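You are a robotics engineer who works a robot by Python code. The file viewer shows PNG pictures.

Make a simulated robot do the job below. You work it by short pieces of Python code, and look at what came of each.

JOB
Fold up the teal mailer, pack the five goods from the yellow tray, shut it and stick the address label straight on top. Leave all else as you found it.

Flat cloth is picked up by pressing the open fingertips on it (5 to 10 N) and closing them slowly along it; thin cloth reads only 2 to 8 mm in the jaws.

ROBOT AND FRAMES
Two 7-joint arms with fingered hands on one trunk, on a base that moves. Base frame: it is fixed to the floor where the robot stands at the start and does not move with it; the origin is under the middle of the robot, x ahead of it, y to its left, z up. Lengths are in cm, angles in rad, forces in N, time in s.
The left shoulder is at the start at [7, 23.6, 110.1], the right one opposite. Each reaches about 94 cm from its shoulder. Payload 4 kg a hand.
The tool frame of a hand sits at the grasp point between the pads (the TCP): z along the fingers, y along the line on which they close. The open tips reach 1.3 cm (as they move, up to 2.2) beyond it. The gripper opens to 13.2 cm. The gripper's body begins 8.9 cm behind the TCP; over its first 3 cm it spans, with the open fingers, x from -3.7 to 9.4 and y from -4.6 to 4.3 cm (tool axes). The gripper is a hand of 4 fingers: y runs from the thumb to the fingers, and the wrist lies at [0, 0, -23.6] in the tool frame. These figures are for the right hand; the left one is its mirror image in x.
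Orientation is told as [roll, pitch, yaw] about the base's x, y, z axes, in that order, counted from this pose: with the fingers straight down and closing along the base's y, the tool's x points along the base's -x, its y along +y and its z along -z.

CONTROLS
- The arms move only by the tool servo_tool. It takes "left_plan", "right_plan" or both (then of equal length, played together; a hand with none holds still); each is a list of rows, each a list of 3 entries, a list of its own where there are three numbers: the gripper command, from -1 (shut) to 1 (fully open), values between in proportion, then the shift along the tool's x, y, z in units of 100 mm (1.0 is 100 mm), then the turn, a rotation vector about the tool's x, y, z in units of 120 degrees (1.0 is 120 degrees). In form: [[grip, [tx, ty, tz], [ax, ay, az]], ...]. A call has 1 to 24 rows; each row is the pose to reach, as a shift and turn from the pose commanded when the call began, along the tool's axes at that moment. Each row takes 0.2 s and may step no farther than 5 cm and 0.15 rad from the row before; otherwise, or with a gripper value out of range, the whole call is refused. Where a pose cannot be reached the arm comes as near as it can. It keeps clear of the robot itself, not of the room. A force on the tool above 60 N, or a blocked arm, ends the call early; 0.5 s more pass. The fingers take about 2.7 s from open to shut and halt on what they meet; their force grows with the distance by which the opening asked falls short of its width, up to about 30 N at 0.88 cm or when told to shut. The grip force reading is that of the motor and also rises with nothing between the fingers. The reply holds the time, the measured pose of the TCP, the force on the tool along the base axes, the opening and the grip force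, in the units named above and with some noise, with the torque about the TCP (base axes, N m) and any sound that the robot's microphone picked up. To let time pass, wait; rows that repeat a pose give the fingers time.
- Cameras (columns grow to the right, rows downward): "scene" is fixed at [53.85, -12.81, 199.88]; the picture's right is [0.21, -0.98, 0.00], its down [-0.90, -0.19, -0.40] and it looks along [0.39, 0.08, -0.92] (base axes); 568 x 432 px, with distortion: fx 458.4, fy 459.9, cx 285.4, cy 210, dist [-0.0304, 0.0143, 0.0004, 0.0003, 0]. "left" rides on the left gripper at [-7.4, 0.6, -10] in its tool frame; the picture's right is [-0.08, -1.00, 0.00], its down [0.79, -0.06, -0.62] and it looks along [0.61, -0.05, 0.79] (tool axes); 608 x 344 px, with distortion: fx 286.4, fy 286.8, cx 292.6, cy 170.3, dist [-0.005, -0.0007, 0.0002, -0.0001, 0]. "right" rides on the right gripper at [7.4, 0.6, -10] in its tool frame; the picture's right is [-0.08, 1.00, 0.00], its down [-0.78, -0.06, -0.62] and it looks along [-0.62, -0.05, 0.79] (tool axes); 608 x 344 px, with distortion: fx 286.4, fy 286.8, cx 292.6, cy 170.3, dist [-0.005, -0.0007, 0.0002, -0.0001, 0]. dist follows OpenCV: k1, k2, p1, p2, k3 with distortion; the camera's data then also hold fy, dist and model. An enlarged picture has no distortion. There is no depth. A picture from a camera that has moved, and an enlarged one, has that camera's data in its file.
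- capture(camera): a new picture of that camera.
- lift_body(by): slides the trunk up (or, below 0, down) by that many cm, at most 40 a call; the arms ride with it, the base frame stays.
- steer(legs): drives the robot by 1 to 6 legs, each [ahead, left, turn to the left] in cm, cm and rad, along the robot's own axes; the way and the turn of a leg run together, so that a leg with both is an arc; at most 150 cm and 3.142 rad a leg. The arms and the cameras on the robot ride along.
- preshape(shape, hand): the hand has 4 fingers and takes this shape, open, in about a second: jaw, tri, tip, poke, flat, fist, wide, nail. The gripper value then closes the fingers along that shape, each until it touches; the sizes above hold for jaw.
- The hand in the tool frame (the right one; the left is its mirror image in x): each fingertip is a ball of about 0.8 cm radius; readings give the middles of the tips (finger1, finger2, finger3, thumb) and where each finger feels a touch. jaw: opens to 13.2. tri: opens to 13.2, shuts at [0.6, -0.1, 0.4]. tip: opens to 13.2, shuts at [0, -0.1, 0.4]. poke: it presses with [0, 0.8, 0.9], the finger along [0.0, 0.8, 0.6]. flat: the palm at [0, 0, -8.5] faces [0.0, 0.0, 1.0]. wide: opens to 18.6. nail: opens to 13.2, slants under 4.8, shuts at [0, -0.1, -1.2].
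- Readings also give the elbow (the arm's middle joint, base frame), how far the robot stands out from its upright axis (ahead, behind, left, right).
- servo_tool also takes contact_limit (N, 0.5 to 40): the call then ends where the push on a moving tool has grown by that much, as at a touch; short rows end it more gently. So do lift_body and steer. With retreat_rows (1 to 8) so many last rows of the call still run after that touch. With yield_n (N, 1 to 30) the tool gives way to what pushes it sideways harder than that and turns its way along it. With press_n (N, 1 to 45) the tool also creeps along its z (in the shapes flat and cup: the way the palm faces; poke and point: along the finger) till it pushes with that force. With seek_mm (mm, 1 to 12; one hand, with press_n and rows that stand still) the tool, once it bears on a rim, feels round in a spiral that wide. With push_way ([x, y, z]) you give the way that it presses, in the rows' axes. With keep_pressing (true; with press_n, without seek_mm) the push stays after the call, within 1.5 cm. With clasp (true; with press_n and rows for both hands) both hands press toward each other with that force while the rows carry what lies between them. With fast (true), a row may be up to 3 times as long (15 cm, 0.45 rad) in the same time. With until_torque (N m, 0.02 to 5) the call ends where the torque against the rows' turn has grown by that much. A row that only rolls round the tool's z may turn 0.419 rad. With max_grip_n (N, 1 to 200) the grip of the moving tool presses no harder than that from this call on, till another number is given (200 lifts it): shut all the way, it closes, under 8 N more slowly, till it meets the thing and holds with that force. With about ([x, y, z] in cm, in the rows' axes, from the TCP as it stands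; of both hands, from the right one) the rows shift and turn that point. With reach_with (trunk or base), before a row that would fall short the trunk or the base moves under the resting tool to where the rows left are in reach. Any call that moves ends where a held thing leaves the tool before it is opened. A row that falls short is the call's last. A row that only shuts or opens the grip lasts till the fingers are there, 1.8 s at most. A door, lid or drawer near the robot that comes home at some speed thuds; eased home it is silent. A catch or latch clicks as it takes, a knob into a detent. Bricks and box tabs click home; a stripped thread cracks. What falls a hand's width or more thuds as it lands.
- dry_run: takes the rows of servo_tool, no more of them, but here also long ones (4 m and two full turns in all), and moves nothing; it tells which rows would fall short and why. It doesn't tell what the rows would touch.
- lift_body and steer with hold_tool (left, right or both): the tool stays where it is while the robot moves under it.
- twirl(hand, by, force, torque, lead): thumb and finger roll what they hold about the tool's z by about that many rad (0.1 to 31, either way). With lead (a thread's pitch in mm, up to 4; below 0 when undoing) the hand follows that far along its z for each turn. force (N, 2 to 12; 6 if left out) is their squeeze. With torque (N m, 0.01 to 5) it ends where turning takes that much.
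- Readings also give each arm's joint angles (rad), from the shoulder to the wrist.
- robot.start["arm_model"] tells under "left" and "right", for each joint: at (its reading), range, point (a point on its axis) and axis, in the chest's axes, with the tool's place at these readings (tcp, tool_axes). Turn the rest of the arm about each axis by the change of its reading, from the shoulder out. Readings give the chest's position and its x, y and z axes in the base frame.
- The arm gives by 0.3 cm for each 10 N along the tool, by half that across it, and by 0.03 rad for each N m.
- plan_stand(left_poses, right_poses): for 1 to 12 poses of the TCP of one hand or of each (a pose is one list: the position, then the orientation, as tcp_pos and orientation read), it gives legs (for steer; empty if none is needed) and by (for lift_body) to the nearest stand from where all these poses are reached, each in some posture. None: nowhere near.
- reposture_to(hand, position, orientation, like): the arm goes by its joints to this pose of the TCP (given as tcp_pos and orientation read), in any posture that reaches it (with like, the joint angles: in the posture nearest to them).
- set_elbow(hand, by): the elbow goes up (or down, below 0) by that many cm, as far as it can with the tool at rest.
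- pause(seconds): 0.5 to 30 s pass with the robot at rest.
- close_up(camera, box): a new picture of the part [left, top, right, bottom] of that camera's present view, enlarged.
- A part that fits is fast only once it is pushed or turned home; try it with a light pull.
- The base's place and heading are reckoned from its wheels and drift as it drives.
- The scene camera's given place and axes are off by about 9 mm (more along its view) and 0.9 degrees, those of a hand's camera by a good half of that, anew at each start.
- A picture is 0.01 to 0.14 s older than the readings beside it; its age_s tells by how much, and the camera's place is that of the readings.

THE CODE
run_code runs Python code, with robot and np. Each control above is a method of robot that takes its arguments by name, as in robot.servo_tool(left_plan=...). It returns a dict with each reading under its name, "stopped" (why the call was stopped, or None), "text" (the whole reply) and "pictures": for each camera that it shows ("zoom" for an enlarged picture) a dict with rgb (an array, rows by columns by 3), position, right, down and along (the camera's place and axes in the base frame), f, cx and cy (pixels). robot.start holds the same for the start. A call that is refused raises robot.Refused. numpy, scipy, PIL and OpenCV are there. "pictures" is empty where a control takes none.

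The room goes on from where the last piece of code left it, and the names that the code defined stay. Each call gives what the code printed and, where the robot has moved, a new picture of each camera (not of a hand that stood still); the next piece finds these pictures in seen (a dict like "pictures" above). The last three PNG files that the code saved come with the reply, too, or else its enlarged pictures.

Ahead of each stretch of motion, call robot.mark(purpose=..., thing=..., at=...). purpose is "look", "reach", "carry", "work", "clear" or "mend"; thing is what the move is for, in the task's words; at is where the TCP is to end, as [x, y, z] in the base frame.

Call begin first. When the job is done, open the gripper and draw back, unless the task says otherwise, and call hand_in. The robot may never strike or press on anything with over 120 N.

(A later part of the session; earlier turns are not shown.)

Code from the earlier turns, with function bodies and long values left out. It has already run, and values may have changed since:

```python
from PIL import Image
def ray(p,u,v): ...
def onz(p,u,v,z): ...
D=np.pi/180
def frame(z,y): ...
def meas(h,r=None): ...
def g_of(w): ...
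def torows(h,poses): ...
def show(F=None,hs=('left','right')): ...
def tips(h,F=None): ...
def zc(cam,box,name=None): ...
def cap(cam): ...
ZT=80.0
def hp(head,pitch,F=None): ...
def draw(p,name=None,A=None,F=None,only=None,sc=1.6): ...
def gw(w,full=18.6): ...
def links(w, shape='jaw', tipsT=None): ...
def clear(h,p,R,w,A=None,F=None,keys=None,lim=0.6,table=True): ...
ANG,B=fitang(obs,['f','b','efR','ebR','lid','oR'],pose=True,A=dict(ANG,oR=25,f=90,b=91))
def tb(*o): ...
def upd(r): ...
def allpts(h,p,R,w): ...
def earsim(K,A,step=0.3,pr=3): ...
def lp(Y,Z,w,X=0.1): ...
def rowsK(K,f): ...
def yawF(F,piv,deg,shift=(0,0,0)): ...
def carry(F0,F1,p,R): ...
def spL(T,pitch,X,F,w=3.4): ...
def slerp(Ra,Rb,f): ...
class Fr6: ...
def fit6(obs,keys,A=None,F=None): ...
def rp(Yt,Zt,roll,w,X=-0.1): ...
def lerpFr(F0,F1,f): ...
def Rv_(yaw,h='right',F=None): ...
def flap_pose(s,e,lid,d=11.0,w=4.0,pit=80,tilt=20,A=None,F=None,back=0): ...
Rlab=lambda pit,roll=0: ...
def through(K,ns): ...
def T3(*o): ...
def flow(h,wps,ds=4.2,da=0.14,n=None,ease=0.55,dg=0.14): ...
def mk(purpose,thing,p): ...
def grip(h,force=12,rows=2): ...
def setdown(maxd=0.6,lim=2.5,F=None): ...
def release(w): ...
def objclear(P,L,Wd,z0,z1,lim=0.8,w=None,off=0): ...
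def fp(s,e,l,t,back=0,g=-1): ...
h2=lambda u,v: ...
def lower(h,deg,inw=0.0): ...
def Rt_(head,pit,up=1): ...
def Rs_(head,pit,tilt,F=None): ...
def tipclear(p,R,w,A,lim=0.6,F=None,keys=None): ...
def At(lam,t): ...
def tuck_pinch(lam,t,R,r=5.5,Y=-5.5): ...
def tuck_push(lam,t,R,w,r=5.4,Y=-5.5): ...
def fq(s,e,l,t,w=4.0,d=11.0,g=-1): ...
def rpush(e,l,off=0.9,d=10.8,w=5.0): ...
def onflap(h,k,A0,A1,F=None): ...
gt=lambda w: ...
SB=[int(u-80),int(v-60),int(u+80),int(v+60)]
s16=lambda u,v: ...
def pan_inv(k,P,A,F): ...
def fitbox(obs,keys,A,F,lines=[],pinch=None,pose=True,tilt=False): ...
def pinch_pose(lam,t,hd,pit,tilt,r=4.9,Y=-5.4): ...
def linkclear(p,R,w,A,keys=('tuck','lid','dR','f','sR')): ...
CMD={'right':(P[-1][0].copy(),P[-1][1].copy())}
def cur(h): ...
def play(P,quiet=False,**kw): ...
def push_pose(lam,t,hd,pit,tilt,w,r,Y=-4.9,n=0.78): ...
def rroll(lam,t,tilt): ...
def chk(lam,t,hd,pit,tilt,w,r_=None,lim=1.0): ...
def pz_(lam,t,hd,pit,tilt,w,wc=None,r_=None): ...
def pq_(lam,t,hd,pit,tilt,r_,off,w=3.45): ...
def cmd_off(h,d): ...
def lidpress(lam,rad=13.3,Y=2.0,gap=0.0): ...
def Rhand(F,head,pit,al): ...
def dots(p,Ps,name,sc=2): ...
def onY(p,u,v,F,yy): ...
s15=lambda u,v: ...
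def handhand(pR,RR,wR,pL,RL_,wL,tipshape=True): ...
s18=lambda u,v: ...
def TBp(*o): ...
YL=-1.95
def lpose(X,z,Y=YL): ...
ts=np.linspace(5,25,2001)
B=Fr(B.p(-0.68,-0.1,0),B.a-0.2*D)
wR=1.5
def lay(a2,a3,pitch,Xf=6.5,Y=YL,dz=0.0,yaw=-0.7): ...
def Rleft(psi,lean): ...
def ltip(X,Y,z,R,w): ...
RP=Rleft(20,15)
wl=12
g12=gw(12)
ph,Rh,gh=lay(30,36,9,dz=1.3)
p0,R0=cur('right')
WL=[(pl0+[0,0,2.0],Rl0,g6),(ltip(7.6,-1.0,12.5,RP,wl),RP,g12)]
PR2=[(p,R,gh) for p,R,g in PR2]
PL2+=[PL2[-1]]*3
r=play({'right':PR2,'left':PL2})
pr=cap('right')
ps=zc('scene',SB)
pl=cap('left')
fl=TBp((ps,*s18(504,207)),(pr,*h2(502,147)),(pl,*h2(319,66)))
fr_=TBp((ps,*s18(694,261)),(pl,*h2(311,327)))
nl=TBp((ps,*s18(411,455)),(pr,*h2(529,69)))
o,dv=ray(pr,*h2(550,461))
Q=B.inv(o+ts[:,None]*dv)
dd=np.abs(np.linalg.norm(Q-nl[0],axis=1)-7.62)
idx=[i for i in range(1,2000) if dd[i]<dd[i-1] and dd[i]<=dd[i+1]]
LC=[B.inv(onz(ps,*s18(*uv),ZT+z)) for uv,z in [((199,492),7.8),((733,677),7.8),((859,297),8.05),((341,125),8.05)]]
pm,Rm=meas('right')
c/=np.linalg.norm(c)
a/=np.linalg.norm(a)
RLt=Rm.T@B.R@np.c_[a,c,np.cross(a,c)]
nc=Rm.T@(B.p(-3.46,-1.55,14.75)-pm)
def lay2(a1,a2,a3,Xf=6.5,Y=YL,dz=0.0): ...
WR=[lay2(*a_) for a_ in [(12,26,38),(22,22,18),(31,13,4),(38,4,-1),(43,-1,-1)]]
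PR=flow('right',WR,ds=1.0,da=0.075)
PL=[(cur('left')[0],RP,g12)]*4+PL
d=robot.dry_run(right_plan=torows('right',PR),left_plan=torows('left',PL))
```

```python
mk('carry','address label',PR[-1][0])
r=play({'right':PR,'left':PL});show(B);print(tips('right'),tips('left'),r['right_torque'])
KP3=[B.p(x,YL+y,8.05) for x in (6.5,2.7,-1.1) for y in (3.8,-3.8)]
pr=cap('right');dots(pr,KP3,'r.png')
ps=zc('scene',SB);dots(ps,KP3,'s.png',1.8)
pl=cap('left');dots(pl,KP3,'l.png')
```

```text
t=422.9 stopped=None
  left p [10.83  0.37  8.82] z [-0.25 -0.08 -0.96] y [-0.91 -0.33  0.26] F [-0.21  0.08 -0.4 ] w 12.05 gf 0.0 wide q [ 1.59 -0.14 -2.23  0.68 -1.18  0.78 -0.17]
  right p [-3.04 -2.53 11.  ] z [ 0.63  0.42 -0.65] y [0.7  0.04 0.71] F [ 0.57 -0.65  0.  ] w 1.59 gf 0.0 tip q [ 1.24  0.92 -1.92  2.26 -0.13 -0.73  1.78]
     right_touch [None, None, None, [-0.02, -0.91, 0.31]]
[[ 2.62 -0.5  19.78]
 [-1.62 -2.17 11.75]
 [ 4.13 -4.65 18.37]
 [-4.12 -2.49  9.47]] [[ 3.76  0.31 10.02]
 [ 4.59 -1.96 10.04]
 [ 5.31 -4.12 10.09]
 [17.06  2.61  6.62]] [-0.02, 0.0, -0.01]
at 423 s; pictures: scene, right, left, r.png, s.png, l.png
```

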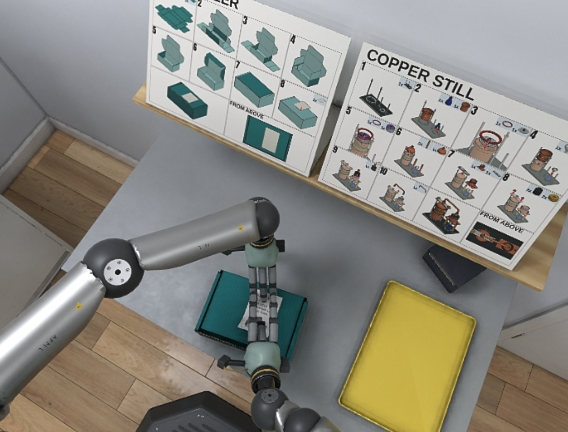

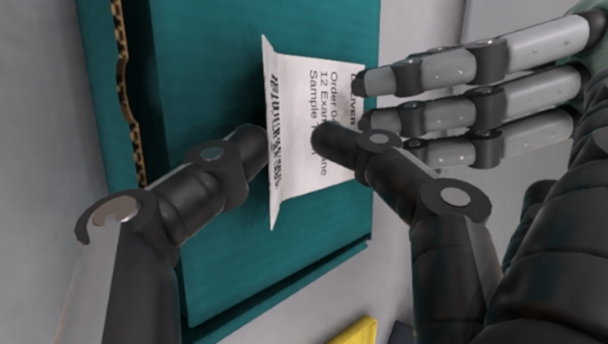

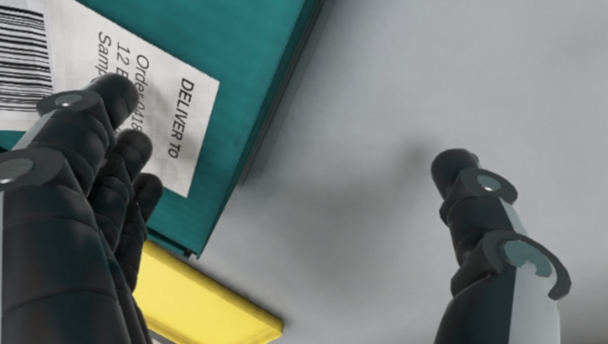

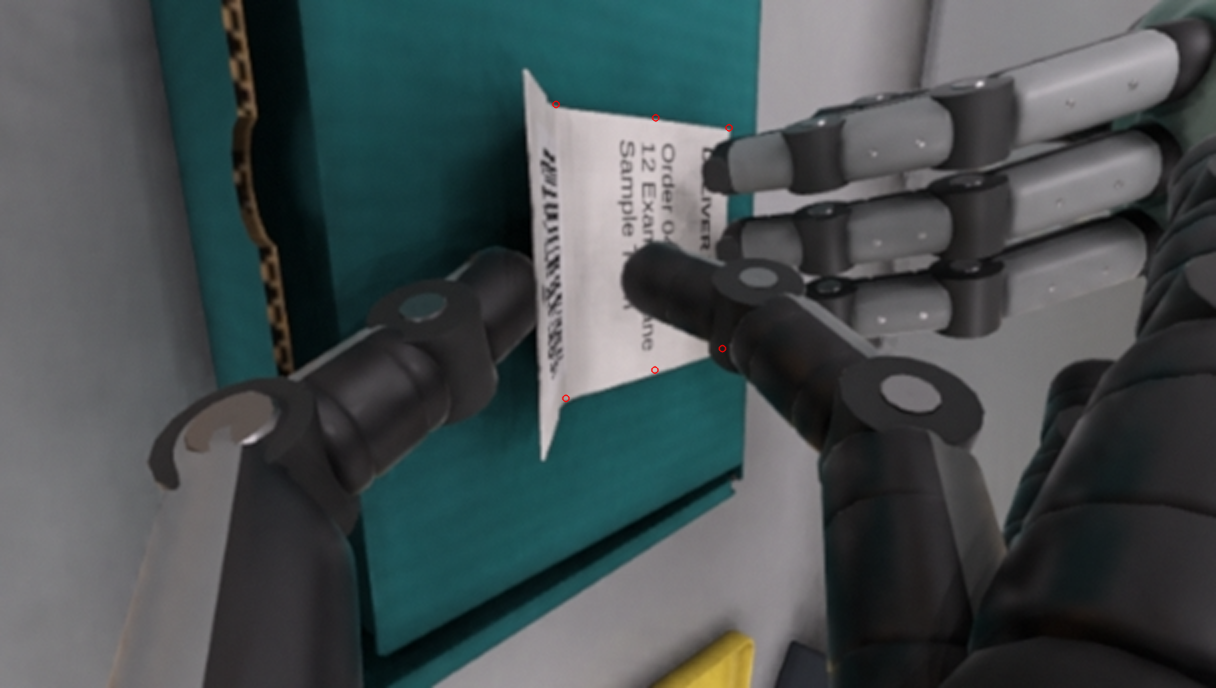

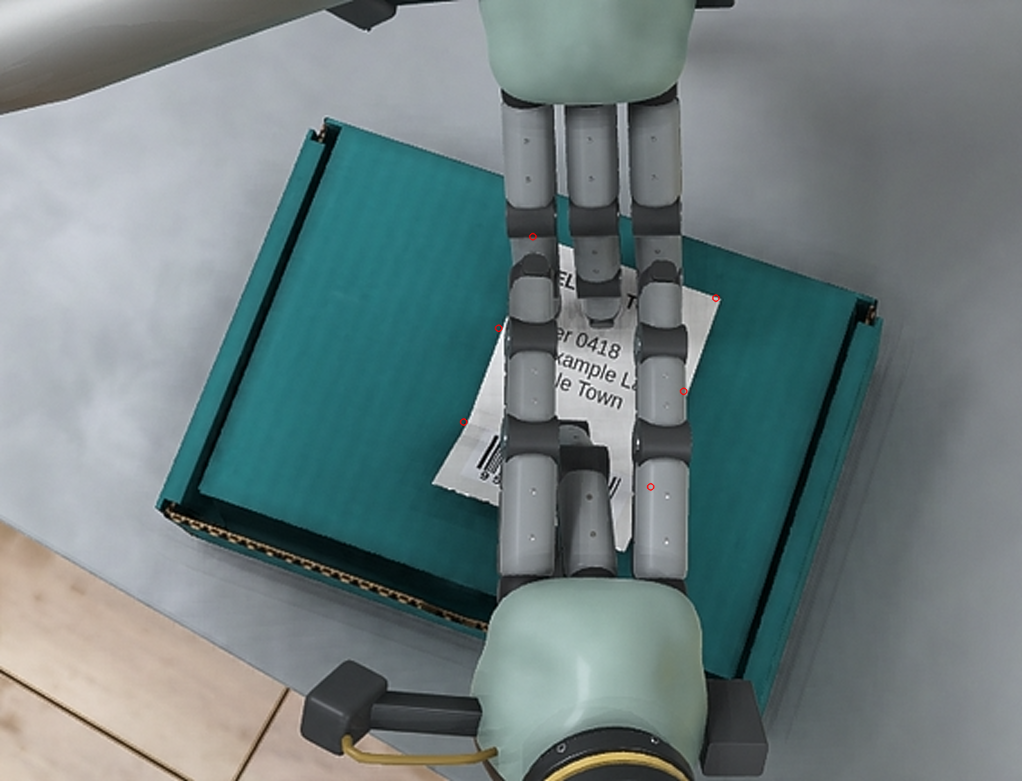

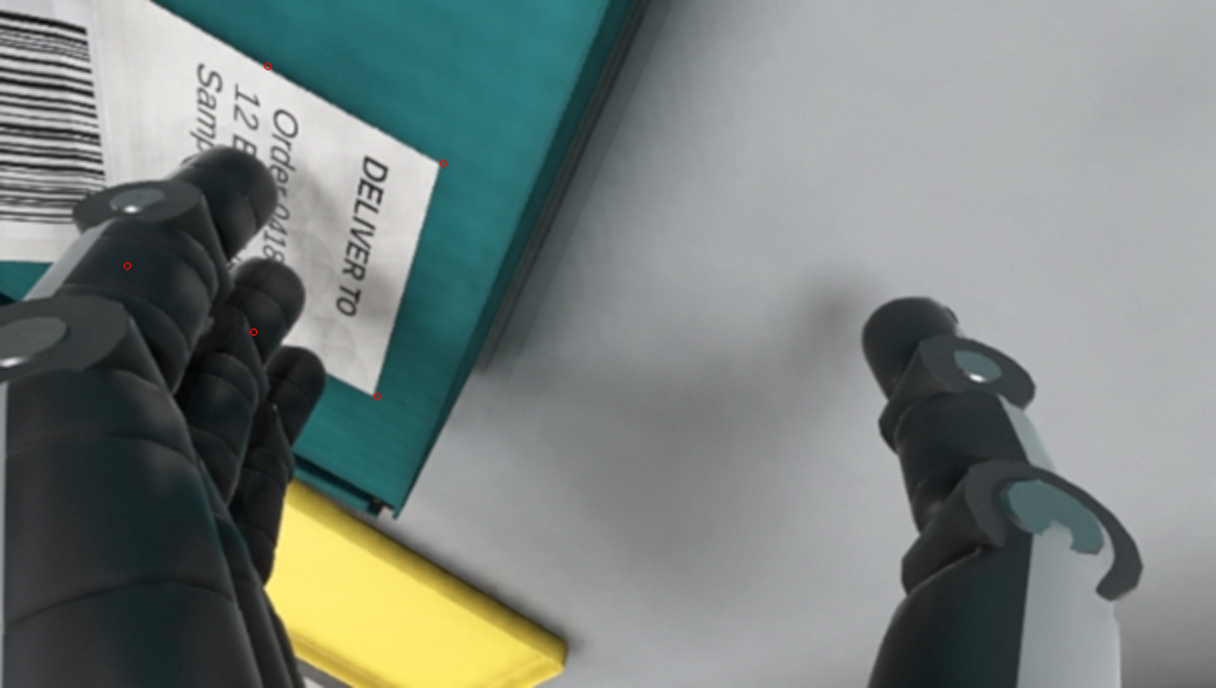

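```python
def lpress(F_,dz=-0.85,hold=5):
    p0,R0=cur('left');pw=(R0.T@np.array([0,0,-1.0])).tolist();pt=p0+[0,0,dz]
    r=play({'left':[(p0+(pt-p0)*f,R0,g12) for f in [0.55]+[1]*hold]},press_n=F_,push_way=pw,max_grip_n=30,quiet=True);show(B);print(tips('left'));return r
mk('work','address label',meas('left')[0]+[0,0,-1.1])
r=lpress(15)
pr=cap('right');dots(pr,KP3,'r.png')
pl=cap('left');dots(pl,KP3,'l.png')
```

```text
t=424.8 stopped=None
  left p [10.8   0.48  7.08] z [-0.27 -0.1  -0.96] y [-0.9  -0.33  0.29] F [ 1.94 -0.3  14.  ] w 12.08 gf 0.1 wide q [ 1.54 -0.18 -2.31  0.59 -1.14  0.86 -0.17]
     left_touch [[-2.32, 6.73, 0.99], [0.0, 6.85, 1.04], [2.31, 6.82, 1.01], None]
  right p [-3.06 -2.53 11.  ] z [ 0.63  0.42 -0.65] y [0.7  0.04 0.71] F [ 1.08  0.21 -1.  ] w 1.58 gf 0.0 tip q [ 1.24  0.92 -1.92  2.26 -0.13 -0.72  1.78]
     right_touch [None, None, None, [0.04, -0.9, 0.27]]
[[ 3.64  0.32  8.59]
 [ 4.4  -1.87  8.6 ]
 [ 5.17 -4.07  8.67]
 [16.96  2.72  4.7 ]]
at 425 s; pictures: scene, left, r.png, l.png
```

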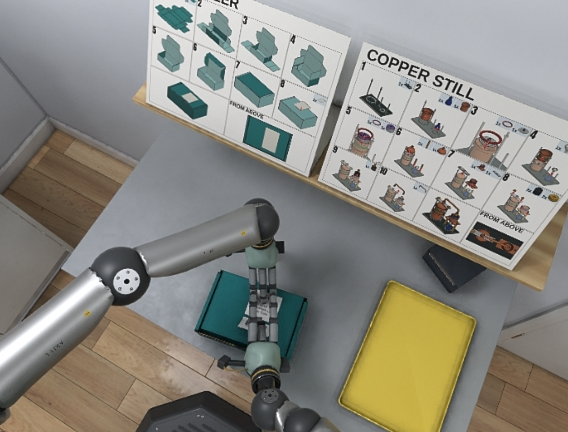

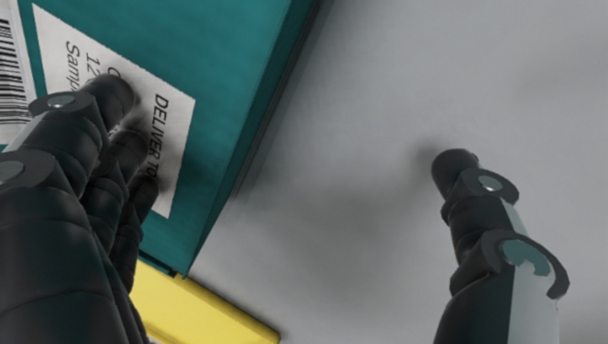

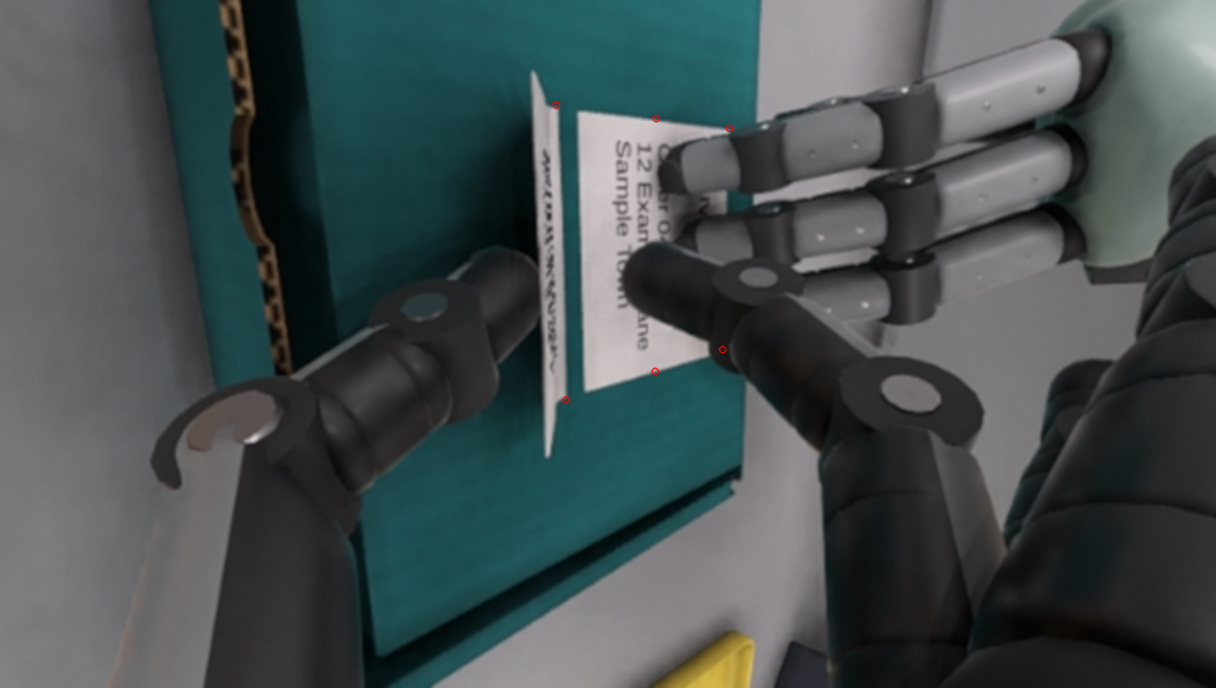

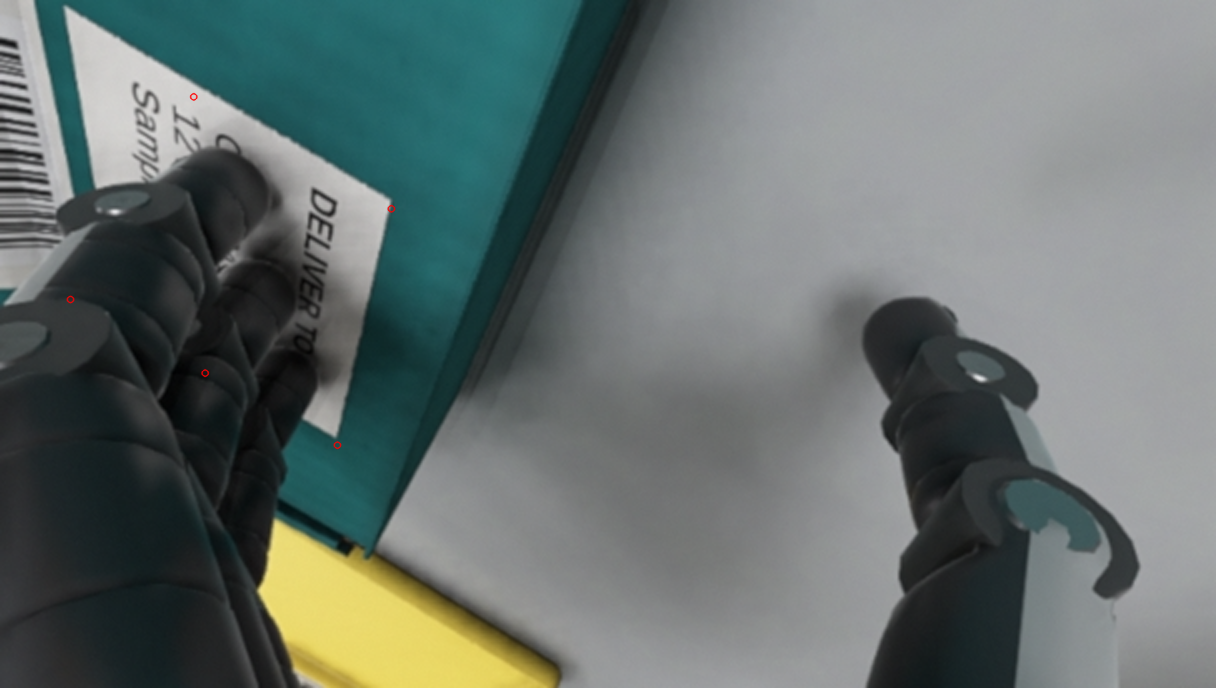

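```python
offl=cmd_off('left',robot.dry_run(left_plan=[[g12,[0,0,0],[0,0,0]]]));pl0,Rl0=meas('left');CMD['left']=(pl0+offl,RP);print(offl@B.R)
WL=[(ltip(4.4,YL,8.5,RP,wl),RP,g12),(ltip(2.7,YL,8.9,RP,wl),RP,g12),(ltip(1.15,YL,8.45,RP,wl),RP,g12)]
PL=flow('left',WL,n=5)
for p,R,g in PL: print(B.inv(p+R@links(wl)[2][0][0]),round(handhand(*meas('right'),wR,p,R,wl),1))
mk('work','address label',ltip(1.1,YL,7.7,RP,wl))
r=play({'left':PL});show(B,('left',));print(tips('left'))
pr=cap('right');dots(pr,KP3,'r0.png')
if not r['stopped']: r=lpress(20,dz=-0.6)
pr=cap('right');dots(pr,KP3,'r.png')
pl=cap('left');dots(pl,KP3,'l.png')
```

```text
[ 0.09 -0.05 -0.89]
[ 4.56 -1.92  8.51] 3.5
[ 4.41 -1.95  9.43] 2.8
[ 3.07 -1.95  9.83] 1.6
[ 1.93 -1.95  9.73] 1.0
[ 1.15 -1.95  9.4 ] 0.8
t=426.3 stopped=None
  left p [7.36 0.32 8.4 ] z [-0.25 -0.08 -0.97] y [-0.91 -0.33  0.26] F [-0.5  -0.05  0.4 ] w 11.99 gf 0.0 wide q [ 1.59 -0.01 -2.06  0.94 -1.2   0.56 -0.06]
[[ 0.27  0.19  9.72]
 [ 1.09 -1.93  9.61]
 [ 1.98 -4.06  9.68]
 [13.59  2.57  6.22]]
t=428.0 stopped=None
  left p [7.32 0.41 6.75] z [-0.28 -0.11 -0.95] y [-0.9  -0.33  0.3 ] F [ 2.75  1.59 19.1 ] w 12.13 gf 0.1 wide q [ 1.55 -0.04 -2.09  0.86 -1.18  0.62 -0.1 ]
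     left_touch [[-2.35, 6.79, 0.97], [-0.01, 6.77, 1.0], [2.3, 6.71, 1.07], None]
  right p [-3.1  -2.54 11.06] z [ 0.63  0.42 -0.65] y [0.7  0.04 0.71] F [-0.41  1.06 -0.3 ] w 1.51 gf 0.1 tip q [ 1.24  0.92 -1.92  2.26 -0.13 -0.72  1.78]
[[ 0.11  0.34  8.34]
 [ 0.9  -1.86  8.53]
 [ 1.72 -4.08  8.35]
 [13.46  2.61  4.3 ]]
at 428 s; pictures: scene, left, r0.png, r.png, l.png
```

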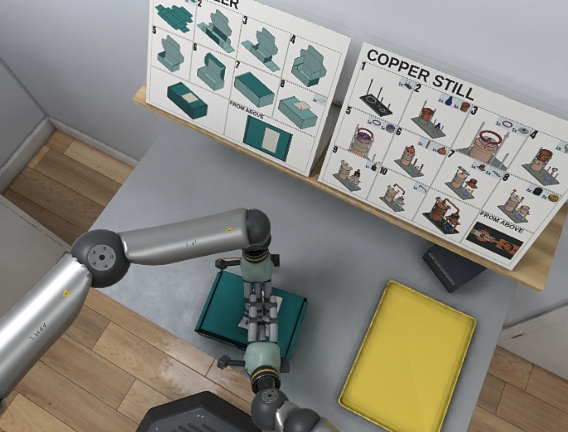

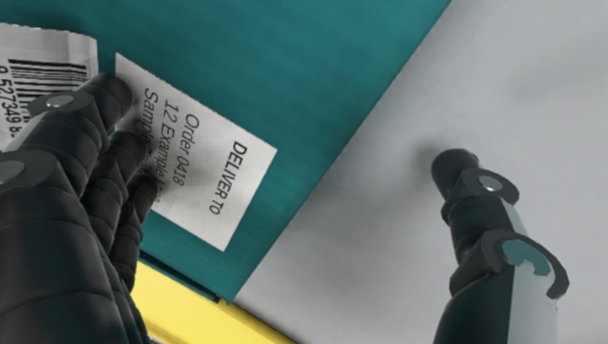

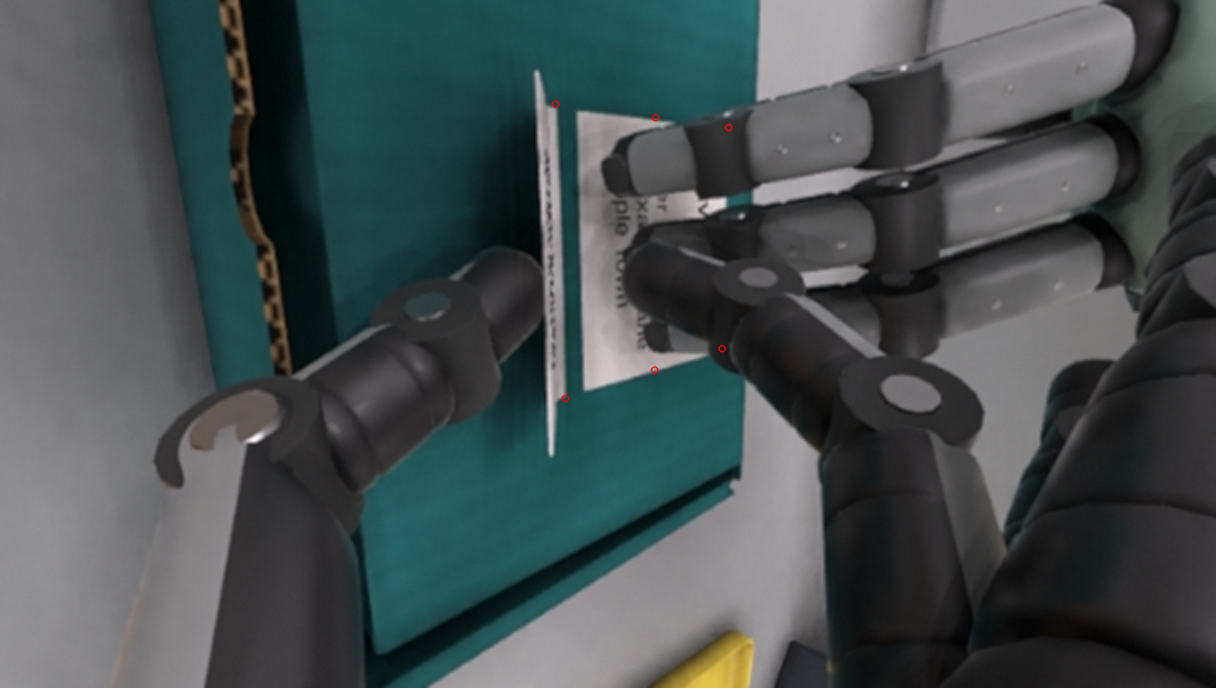

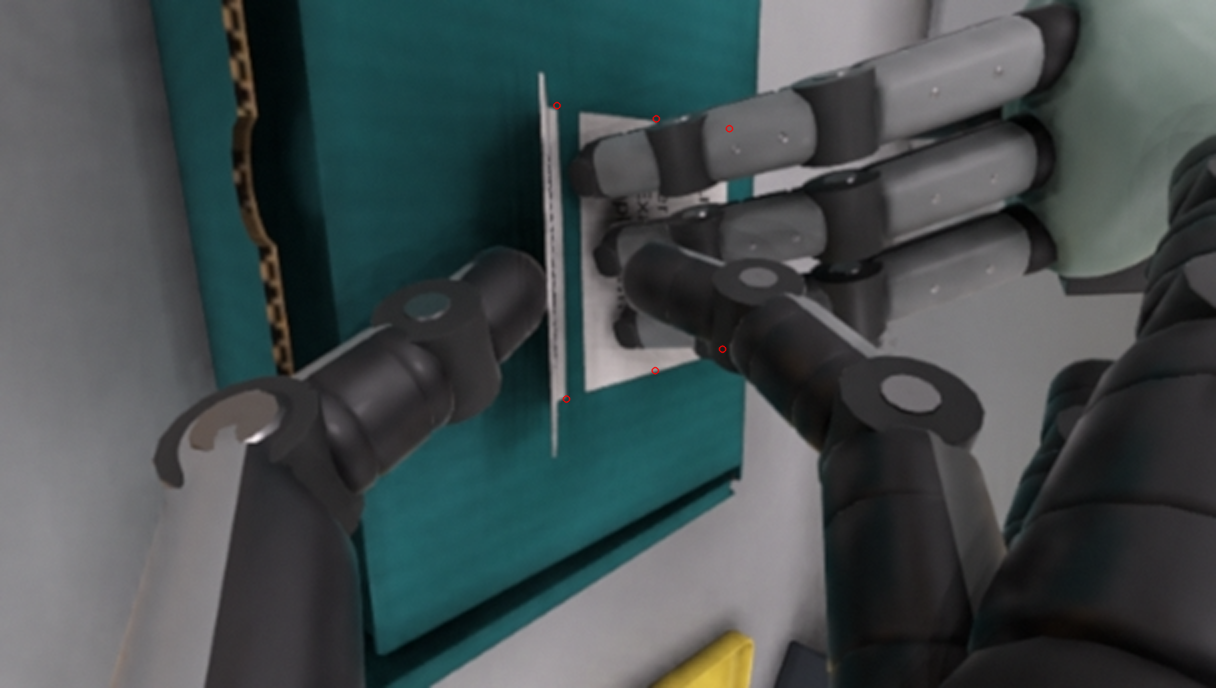

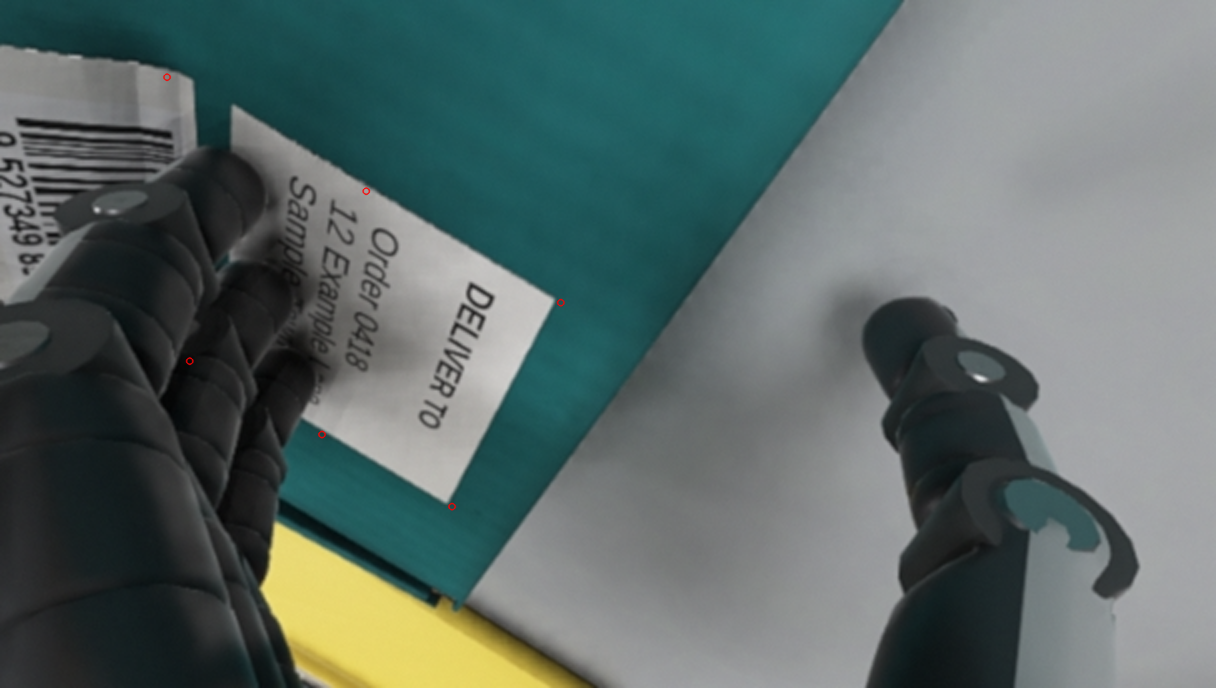

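```python
p0,R0=cur('right');PR=[(p0+B.R@np.array([-0.5,-0.08,0.07])*i,R0,gh) for i in (0.7,1.7,2.7,3.7,4.7)]
print([tipclear(p,R,wR,ANG,lim=0.7) for p,R,g in PR])
mk('clear','address label',PR[-1][0])
r=play({'right':PR},contact_limit=6);show(B)
pr=cap('right');dots(pr,KP3,'r.png')
```

```text
[[], [], [], [], []]
t=429.5 stopped=None
  left p [7.26 0.31 6.81] z [-0.28 -0.11 -0.95] y [-0.9  -0.32  0.3 ] F [ 0.81  0.89 20.4 ] w 12.09 gf 0.0 wide q [ 1.55 -0.04 -2.09  0.85 -1.18  0.63 -0.11]
     left_touch [[-2.4, 6.59, 1.08], [-0.05, 6.66, 1.03], [2.32, 6.6, 1.01], None]
  right p [-5.58 -2.9  11.36] z [ 0.63  0.42 -0.65] y [0.7  0.04 0.71] F [-0.98 -0.2   0.7 ] w 1.51 gf 0.0 tip q [ 1.21  0.97 -1.93  2.33 -0.09 -0.76  1.72]
at 429 s; pictures: scene, right, r.png
```

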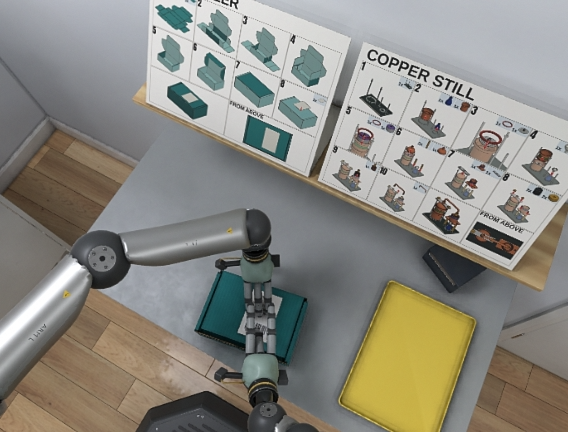

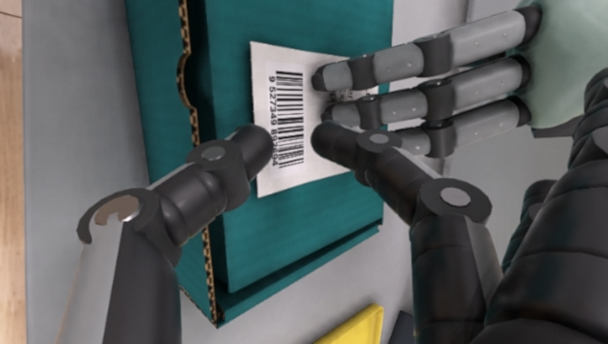

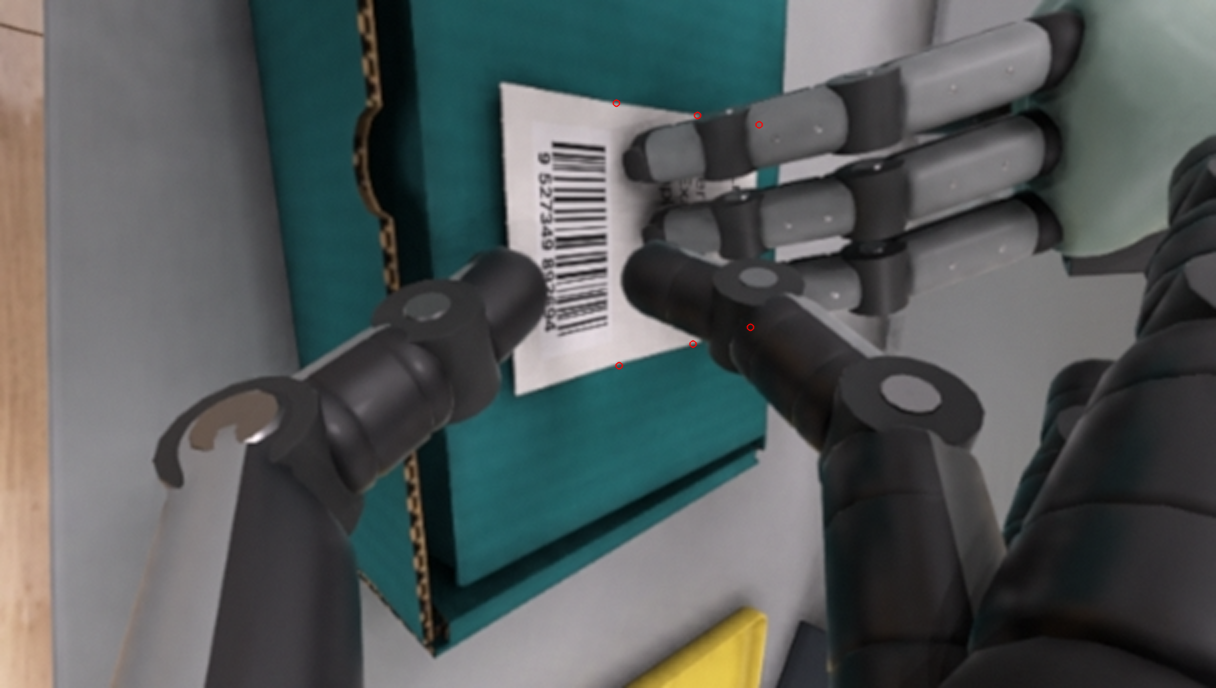

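```python
offl=cmd_off('left',robot.dry_run(left_plan=[[g12,[0,0,0],[0,0,0]]]));pl0,Rl0=meas('left');CMD['left']=(pl0+offl,RP);CMD['right']=None
RP2=Rleft(8,4);p0,R0=cur('right');Rend=B.R@frame(hp(48,38),(0,0,1))
WRb=[(B.p(-8,-5,13.5),R0,g_of(2.5)),(B.p(-10,-13,17.5),slerp(R0,Rend,0.5),g_of(7)),(B.p(-9,-22,21),Rend,1.0)]
PR=flow('right',WRb,ds=3.0);n=len(PR)
WL=[(ltip(0.9,YL,8.5,RP,wl),RP,g12),(ltip(-0.8,YL,9.1,slerp(RP,RP2,0.55),wl),slerp(RP,RP2,0.55),g12),(ltip(-2.95,YL,8.4,RP2,wl),RP2,g12)]
PL=flow('left',WL,n=n);ok=True
for (p,R,g),(pl_,Rl_,_) in zip(PR,PL):
    hh=handhand(p,R,(g+1)*6.6,pl_,Rl_,wl);c1_=tipclear(p,R,(g+1)*6.6,ANG,lim=1.0);c2_=[c for c in clear('left',pl_,Rl_,wl,ANG,B,keys=['lid','b'],lim=0.6) if 'thumb' in c]
    print(B.inv(p),B.inv(pl_+Rl_@links(wl)[2][0][0]),round(hh,1),c1_,c2_);ok&=hh>1.0 and not c1_ and not c2_
d=robot.dry_run(right_plan=torows('right',PR),left_plan=torows('left',PL));print(d['text'].split('\n')[0],ok)
if ok and 'every row is in reach' in d['text']:
    mk('work','address label',ltip(-2.95,YL,7.6,RP2,wl))
    r=play({'right':PR,'left':PL});print(tips('left'))
    if not r['stopped']: r=lpress(17,dz=-0.65)
    pr=cap('right');dots(pr,KP3,'r.png');ps=zc('scene',SB,'s.png')
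```

```text
[-6.78 -3.71 12.32] [ 1.1  -1.96  7.98] 5.3 [] []
[-8.04 -5.07 13.55] [ 0.98 -1.94  9.1 ] 6.6 [] []
[-9.1  -7.34 14.95] [ 0.67 -1.87  9.71] 8.4 [] []
[ -9.85 -10.08  16.23] [ 0.18 -1.87 10.02] 10.0 [] []
[-10.01 -12.84  17.43] [-0.4  -1.93 10.13] 11.1 [] []
[ -9.74 -15.49  18.57] [-1.02 -1.95  9.97] 12.5 [] []
[ -9.45 -18.22  19.66] [-1.77 -1.95  9.74] 14.2 [] []
[ -9.2  -20.4   20.46] [-2.44 -1.95  9.53] 14.9 [] []
[ -9. -22.  21.] [-2.95 -1.95  9.35] 15.2 [] []
every row is in reach True
[[-3.14  0.4   9.44]
 [-2.95 -1.91  9.48]
 [-2.57 -4.17  9.52]
 [10.68  0.06  8.55]]
t=434.5 stopped=None
  left p [ 3.91 -0.98  7.95] z [-0.11 -0.02 -0.99] y [-0.98 -0.14  0.11] F [ 2.05  0.61 16.2 ] w 12.04 gf 0.0 wide q [ 1.63  0.02 -2.02  1.24 -1.16  0.3  -0.02]
     left_touch [[-2.15, 7.24, 1.24], [0.14, 7.14, 1.11], [2.45, 7.3, 1.15], None]
  right p [ -8.8  -22.05  20.97] z [ 0.53  0.59 -0.62] y [0.42 0.46 0.79] F [ 0.46 -0.56  0.4 ] w 13.16 gf 0.1 tip q [ 1.42  1.65 -1.73  2.28 -0.49  0.18  1.18]
[[-3.22  0.33  8.17]
 [-2.96 -1.96  8.16]
 [-2.7  -4.26  8.18]
 [10.72 -0.03  6.83]]
at 435 s; pictures: scene, right, left, r.png, s.png
```

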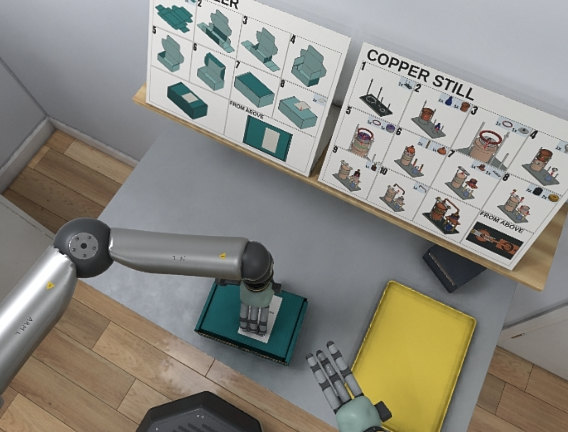

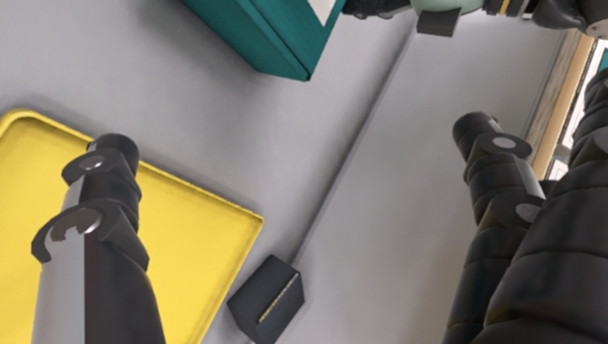

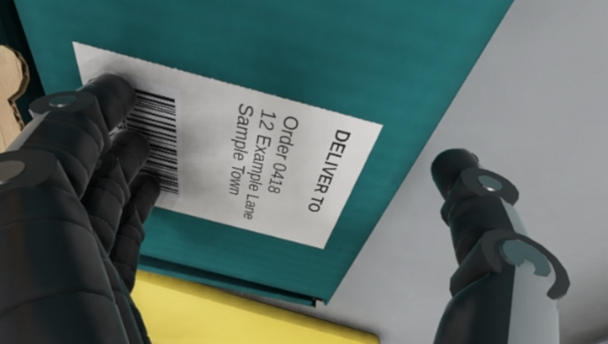

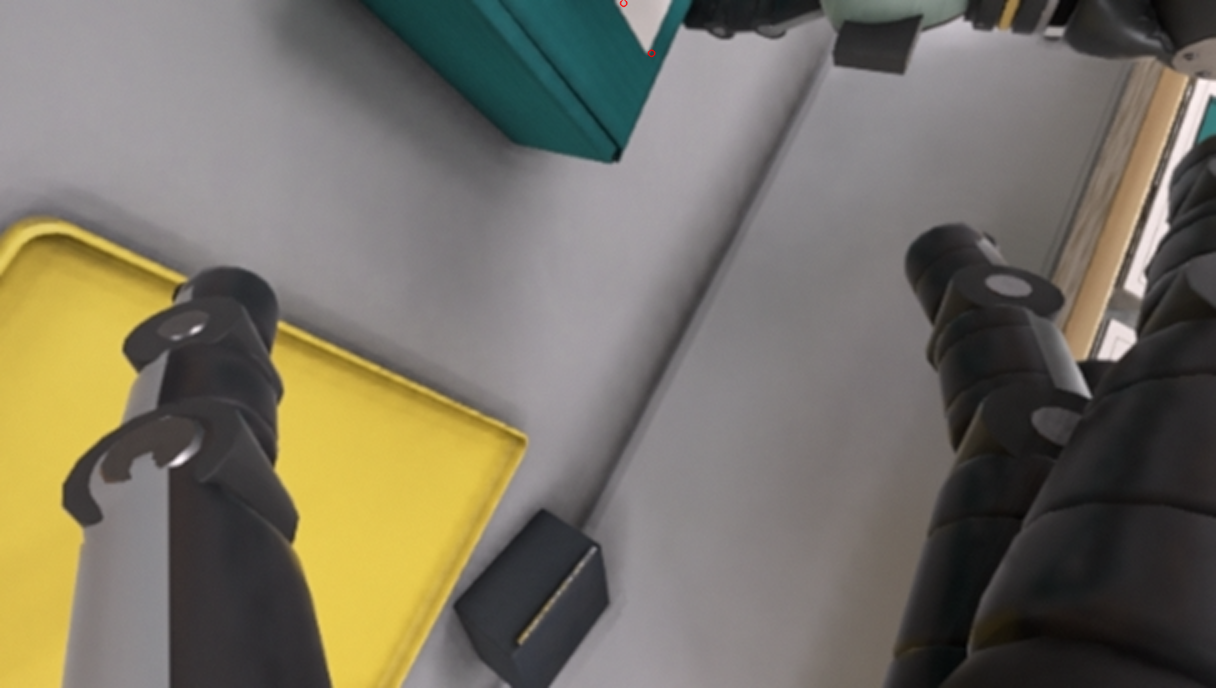

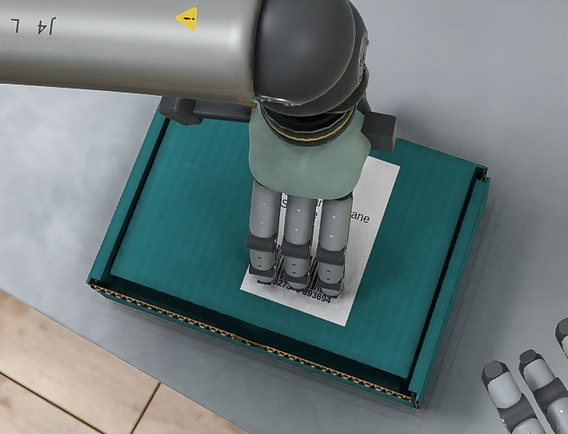

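```python
offl=cmd_off('left',robot.dry_run(left_plan=[[g12,[0,0,0],[0,0,0]]]));pl0,Rl0=meas('left');CMD['left']=(pl0+offl,RP2)
Rle=B.R@frame(hp(-90,68),(-1,-0.1,0))
WL=[(pl0+[0,0,3.2],RP2,g12),(B.p(3.5,5,17),slerp(RP2,Rle,0.45),gw(15)),(B.p(2,17,22),Rle,1.0)]
PL=flow('left',WL,ds=3.4)
for p,R,g in PL: print(B.inv(p),clear('left',p,R,(g+1)*9.3,ANG,B,keys=['lid','b','sL'],lim=0.6))
d=robot.dry_run(left_plan=torows('left',PL));print(d['text'].split('\n')[0])
if 'every row is in reach' in d['text']:
    mk('clear','address label',PL[-1][0])
    r=play({'left':PL});show(B)
    ps=zc('scene',SB);dots(ps,[],'s.png',1.8)
    pl=cap('left');draw(pl,'l.png',ANG,B,only=['lid','f','sL','sR'],sc=2)
```

```text
[ 3.88 -0.99  9.26] []
[ 3.91 -0.93 11.61] []
[ 3.82  0.9  14.19] []
[ 3.6   3.95 16.34] []
[ 3.32  6.69 18.03] []
[ 3.    9.54 19.53] []
[ 2.62 12.59 20.81] []
[ 2.27 15.11 21.58] []
[ 2. 17. 22.] []
every row is in reach
t=437.0 stopped=None
  left p [ 1.91 16.93 22.12] z [-0.   -0.37 -0.93] y [-1.   -0.09  0.04] F [0.27 0.33 0.9 ] w 17.34 gf 0.0 wide q [ 1.87  0.92 -1.87  2.03 -1.07  0.24 -0.15]
  right p [ -8.71 -22.04  20.94] z [ 0.53  0.59 -0.62] y [0.42 0.46 0.79] F [ 0.01 -0.1  -0.7 ] w 13.16 gf 0.0 tip q [ 1.43  1.65 -1.74  2.28 -0.49  0.18  1.18]
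at 437 s; pictures: scene, left, s.png, l.png
```

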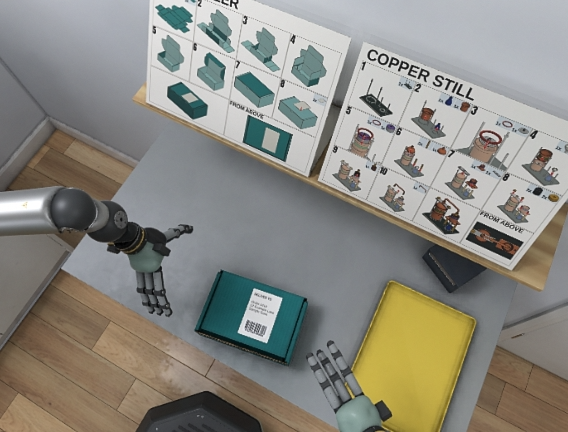

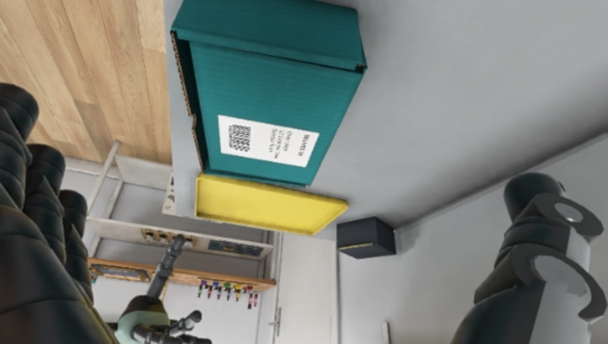

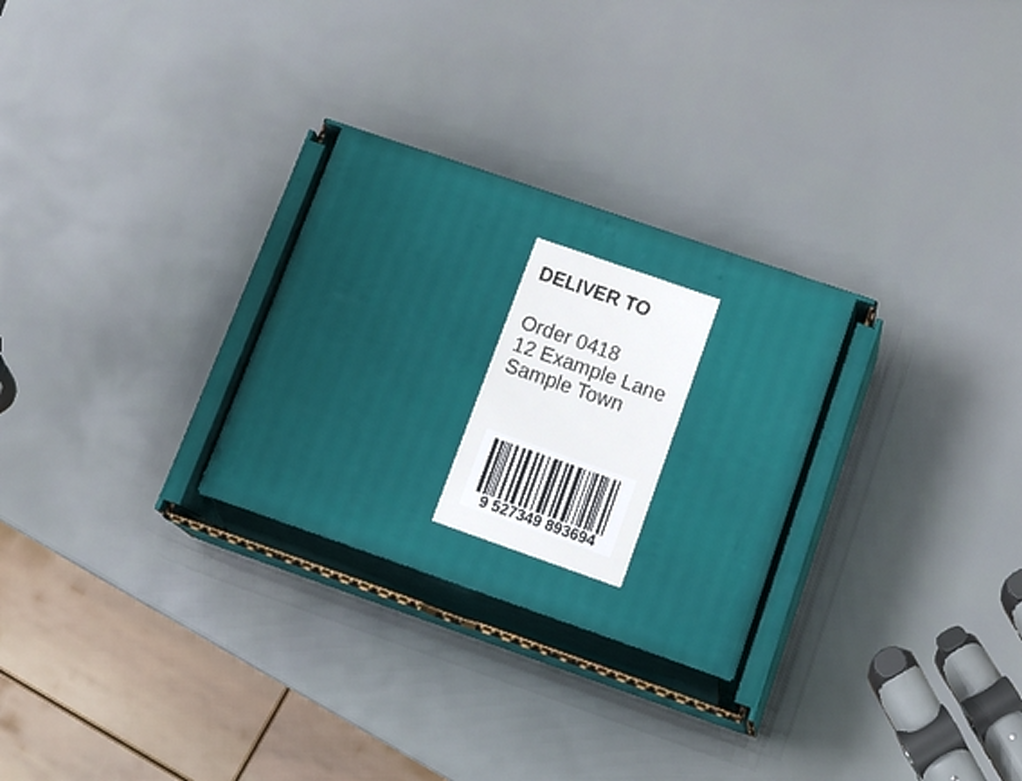

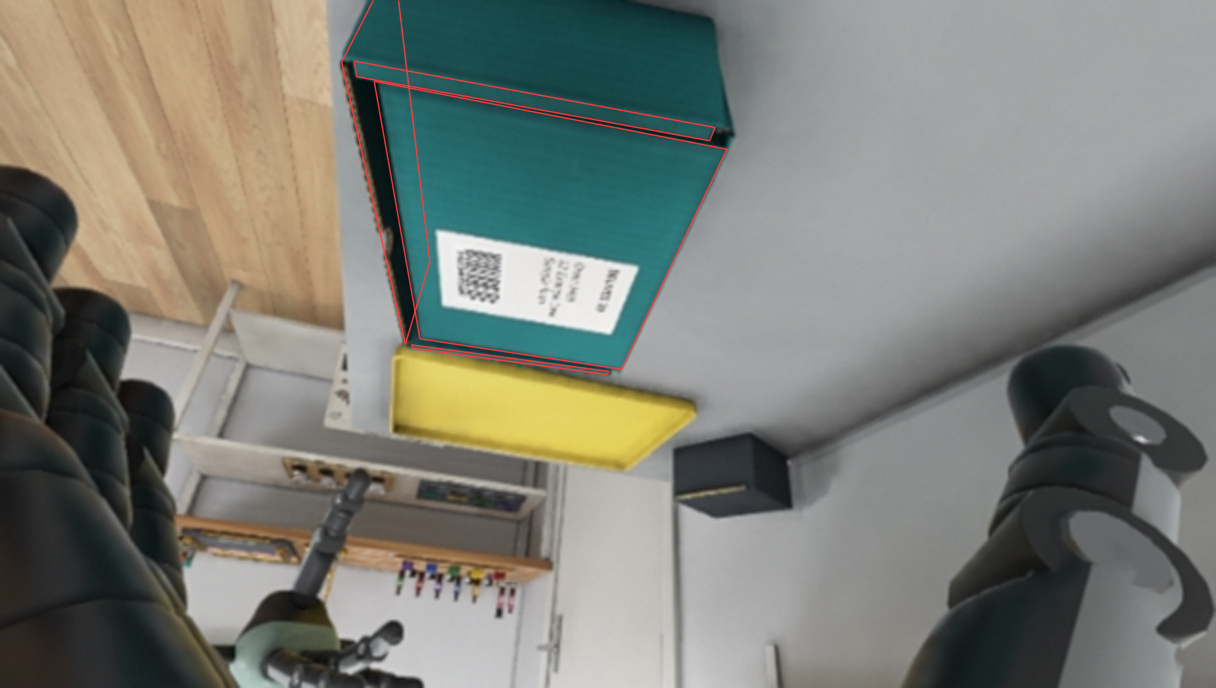

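```python
r=upd(robot.pause(seconds=4))
Lc=np.array([B.inv(onz(ps,*s18(*uv),ZT+z)) for uv,z in [((537,238),8.05),((720,299),8.05),((622,587),7.85),((432,520),7.85)]]);print(Lc)
Dc=np.array([B.inv(onz(ps,*s18(*uv),ZT+z)) for uv,z in [((341,125),8.05),((859,297),8.05),((733,680),7.75),((199,494),7.75)]]);print(Dc)
yaw=lambda Q:np.degrees(np.mean([np.arctan2(Q[0,1]-Q[3,1],Q[0,0]-Q[3,0]),np.arctan2(Q[1,1]-Q[2,1],Q[1,0]-Q[2,0]),np.arctan2(Q[1,0]-Q[0,0],Q[0,1]-Q[1,1]),np.arctan2(Q[2,0]-Q[3,0],Q[3,1]-Q[2,1])]))
print('label yaw vs lid',yaw(Lc)-yaw(Dc))
pz=zc('left',[150,0,390,200],'lz.png');ps3=zc('scene',SB)
print('change after pause',np.abs(ps3['rgb'].astype(float)-ps['rgb']).mean())
Image.fromarray(np.hstack([robot.start['pictures']['scene']['rgb'],robot.capture(camera='scene')['pictures']['scene']['rgb']])).save('cmp.png')
dots(ps3,[],'s.png',1.8)
```

```text
[[ 6.48  1.66  8.05]
 [ 6.5  -5.93  8.05]
 [-4.91 -5.96  7.85]
 [-4.9   1.69  7.85]]
[[  8.27  10.68   8.05]
 [  8.3  -11.02   8.05]
 [ -6.71 -10.97   7.75]
 [ -6.84  10.47   7.75]]
label yaw vs lid -0.21661559930648597
change after pause 1.3052211116159322
at 441 s; pictures: scene, left, lz.png, cmp.png, s.png
```

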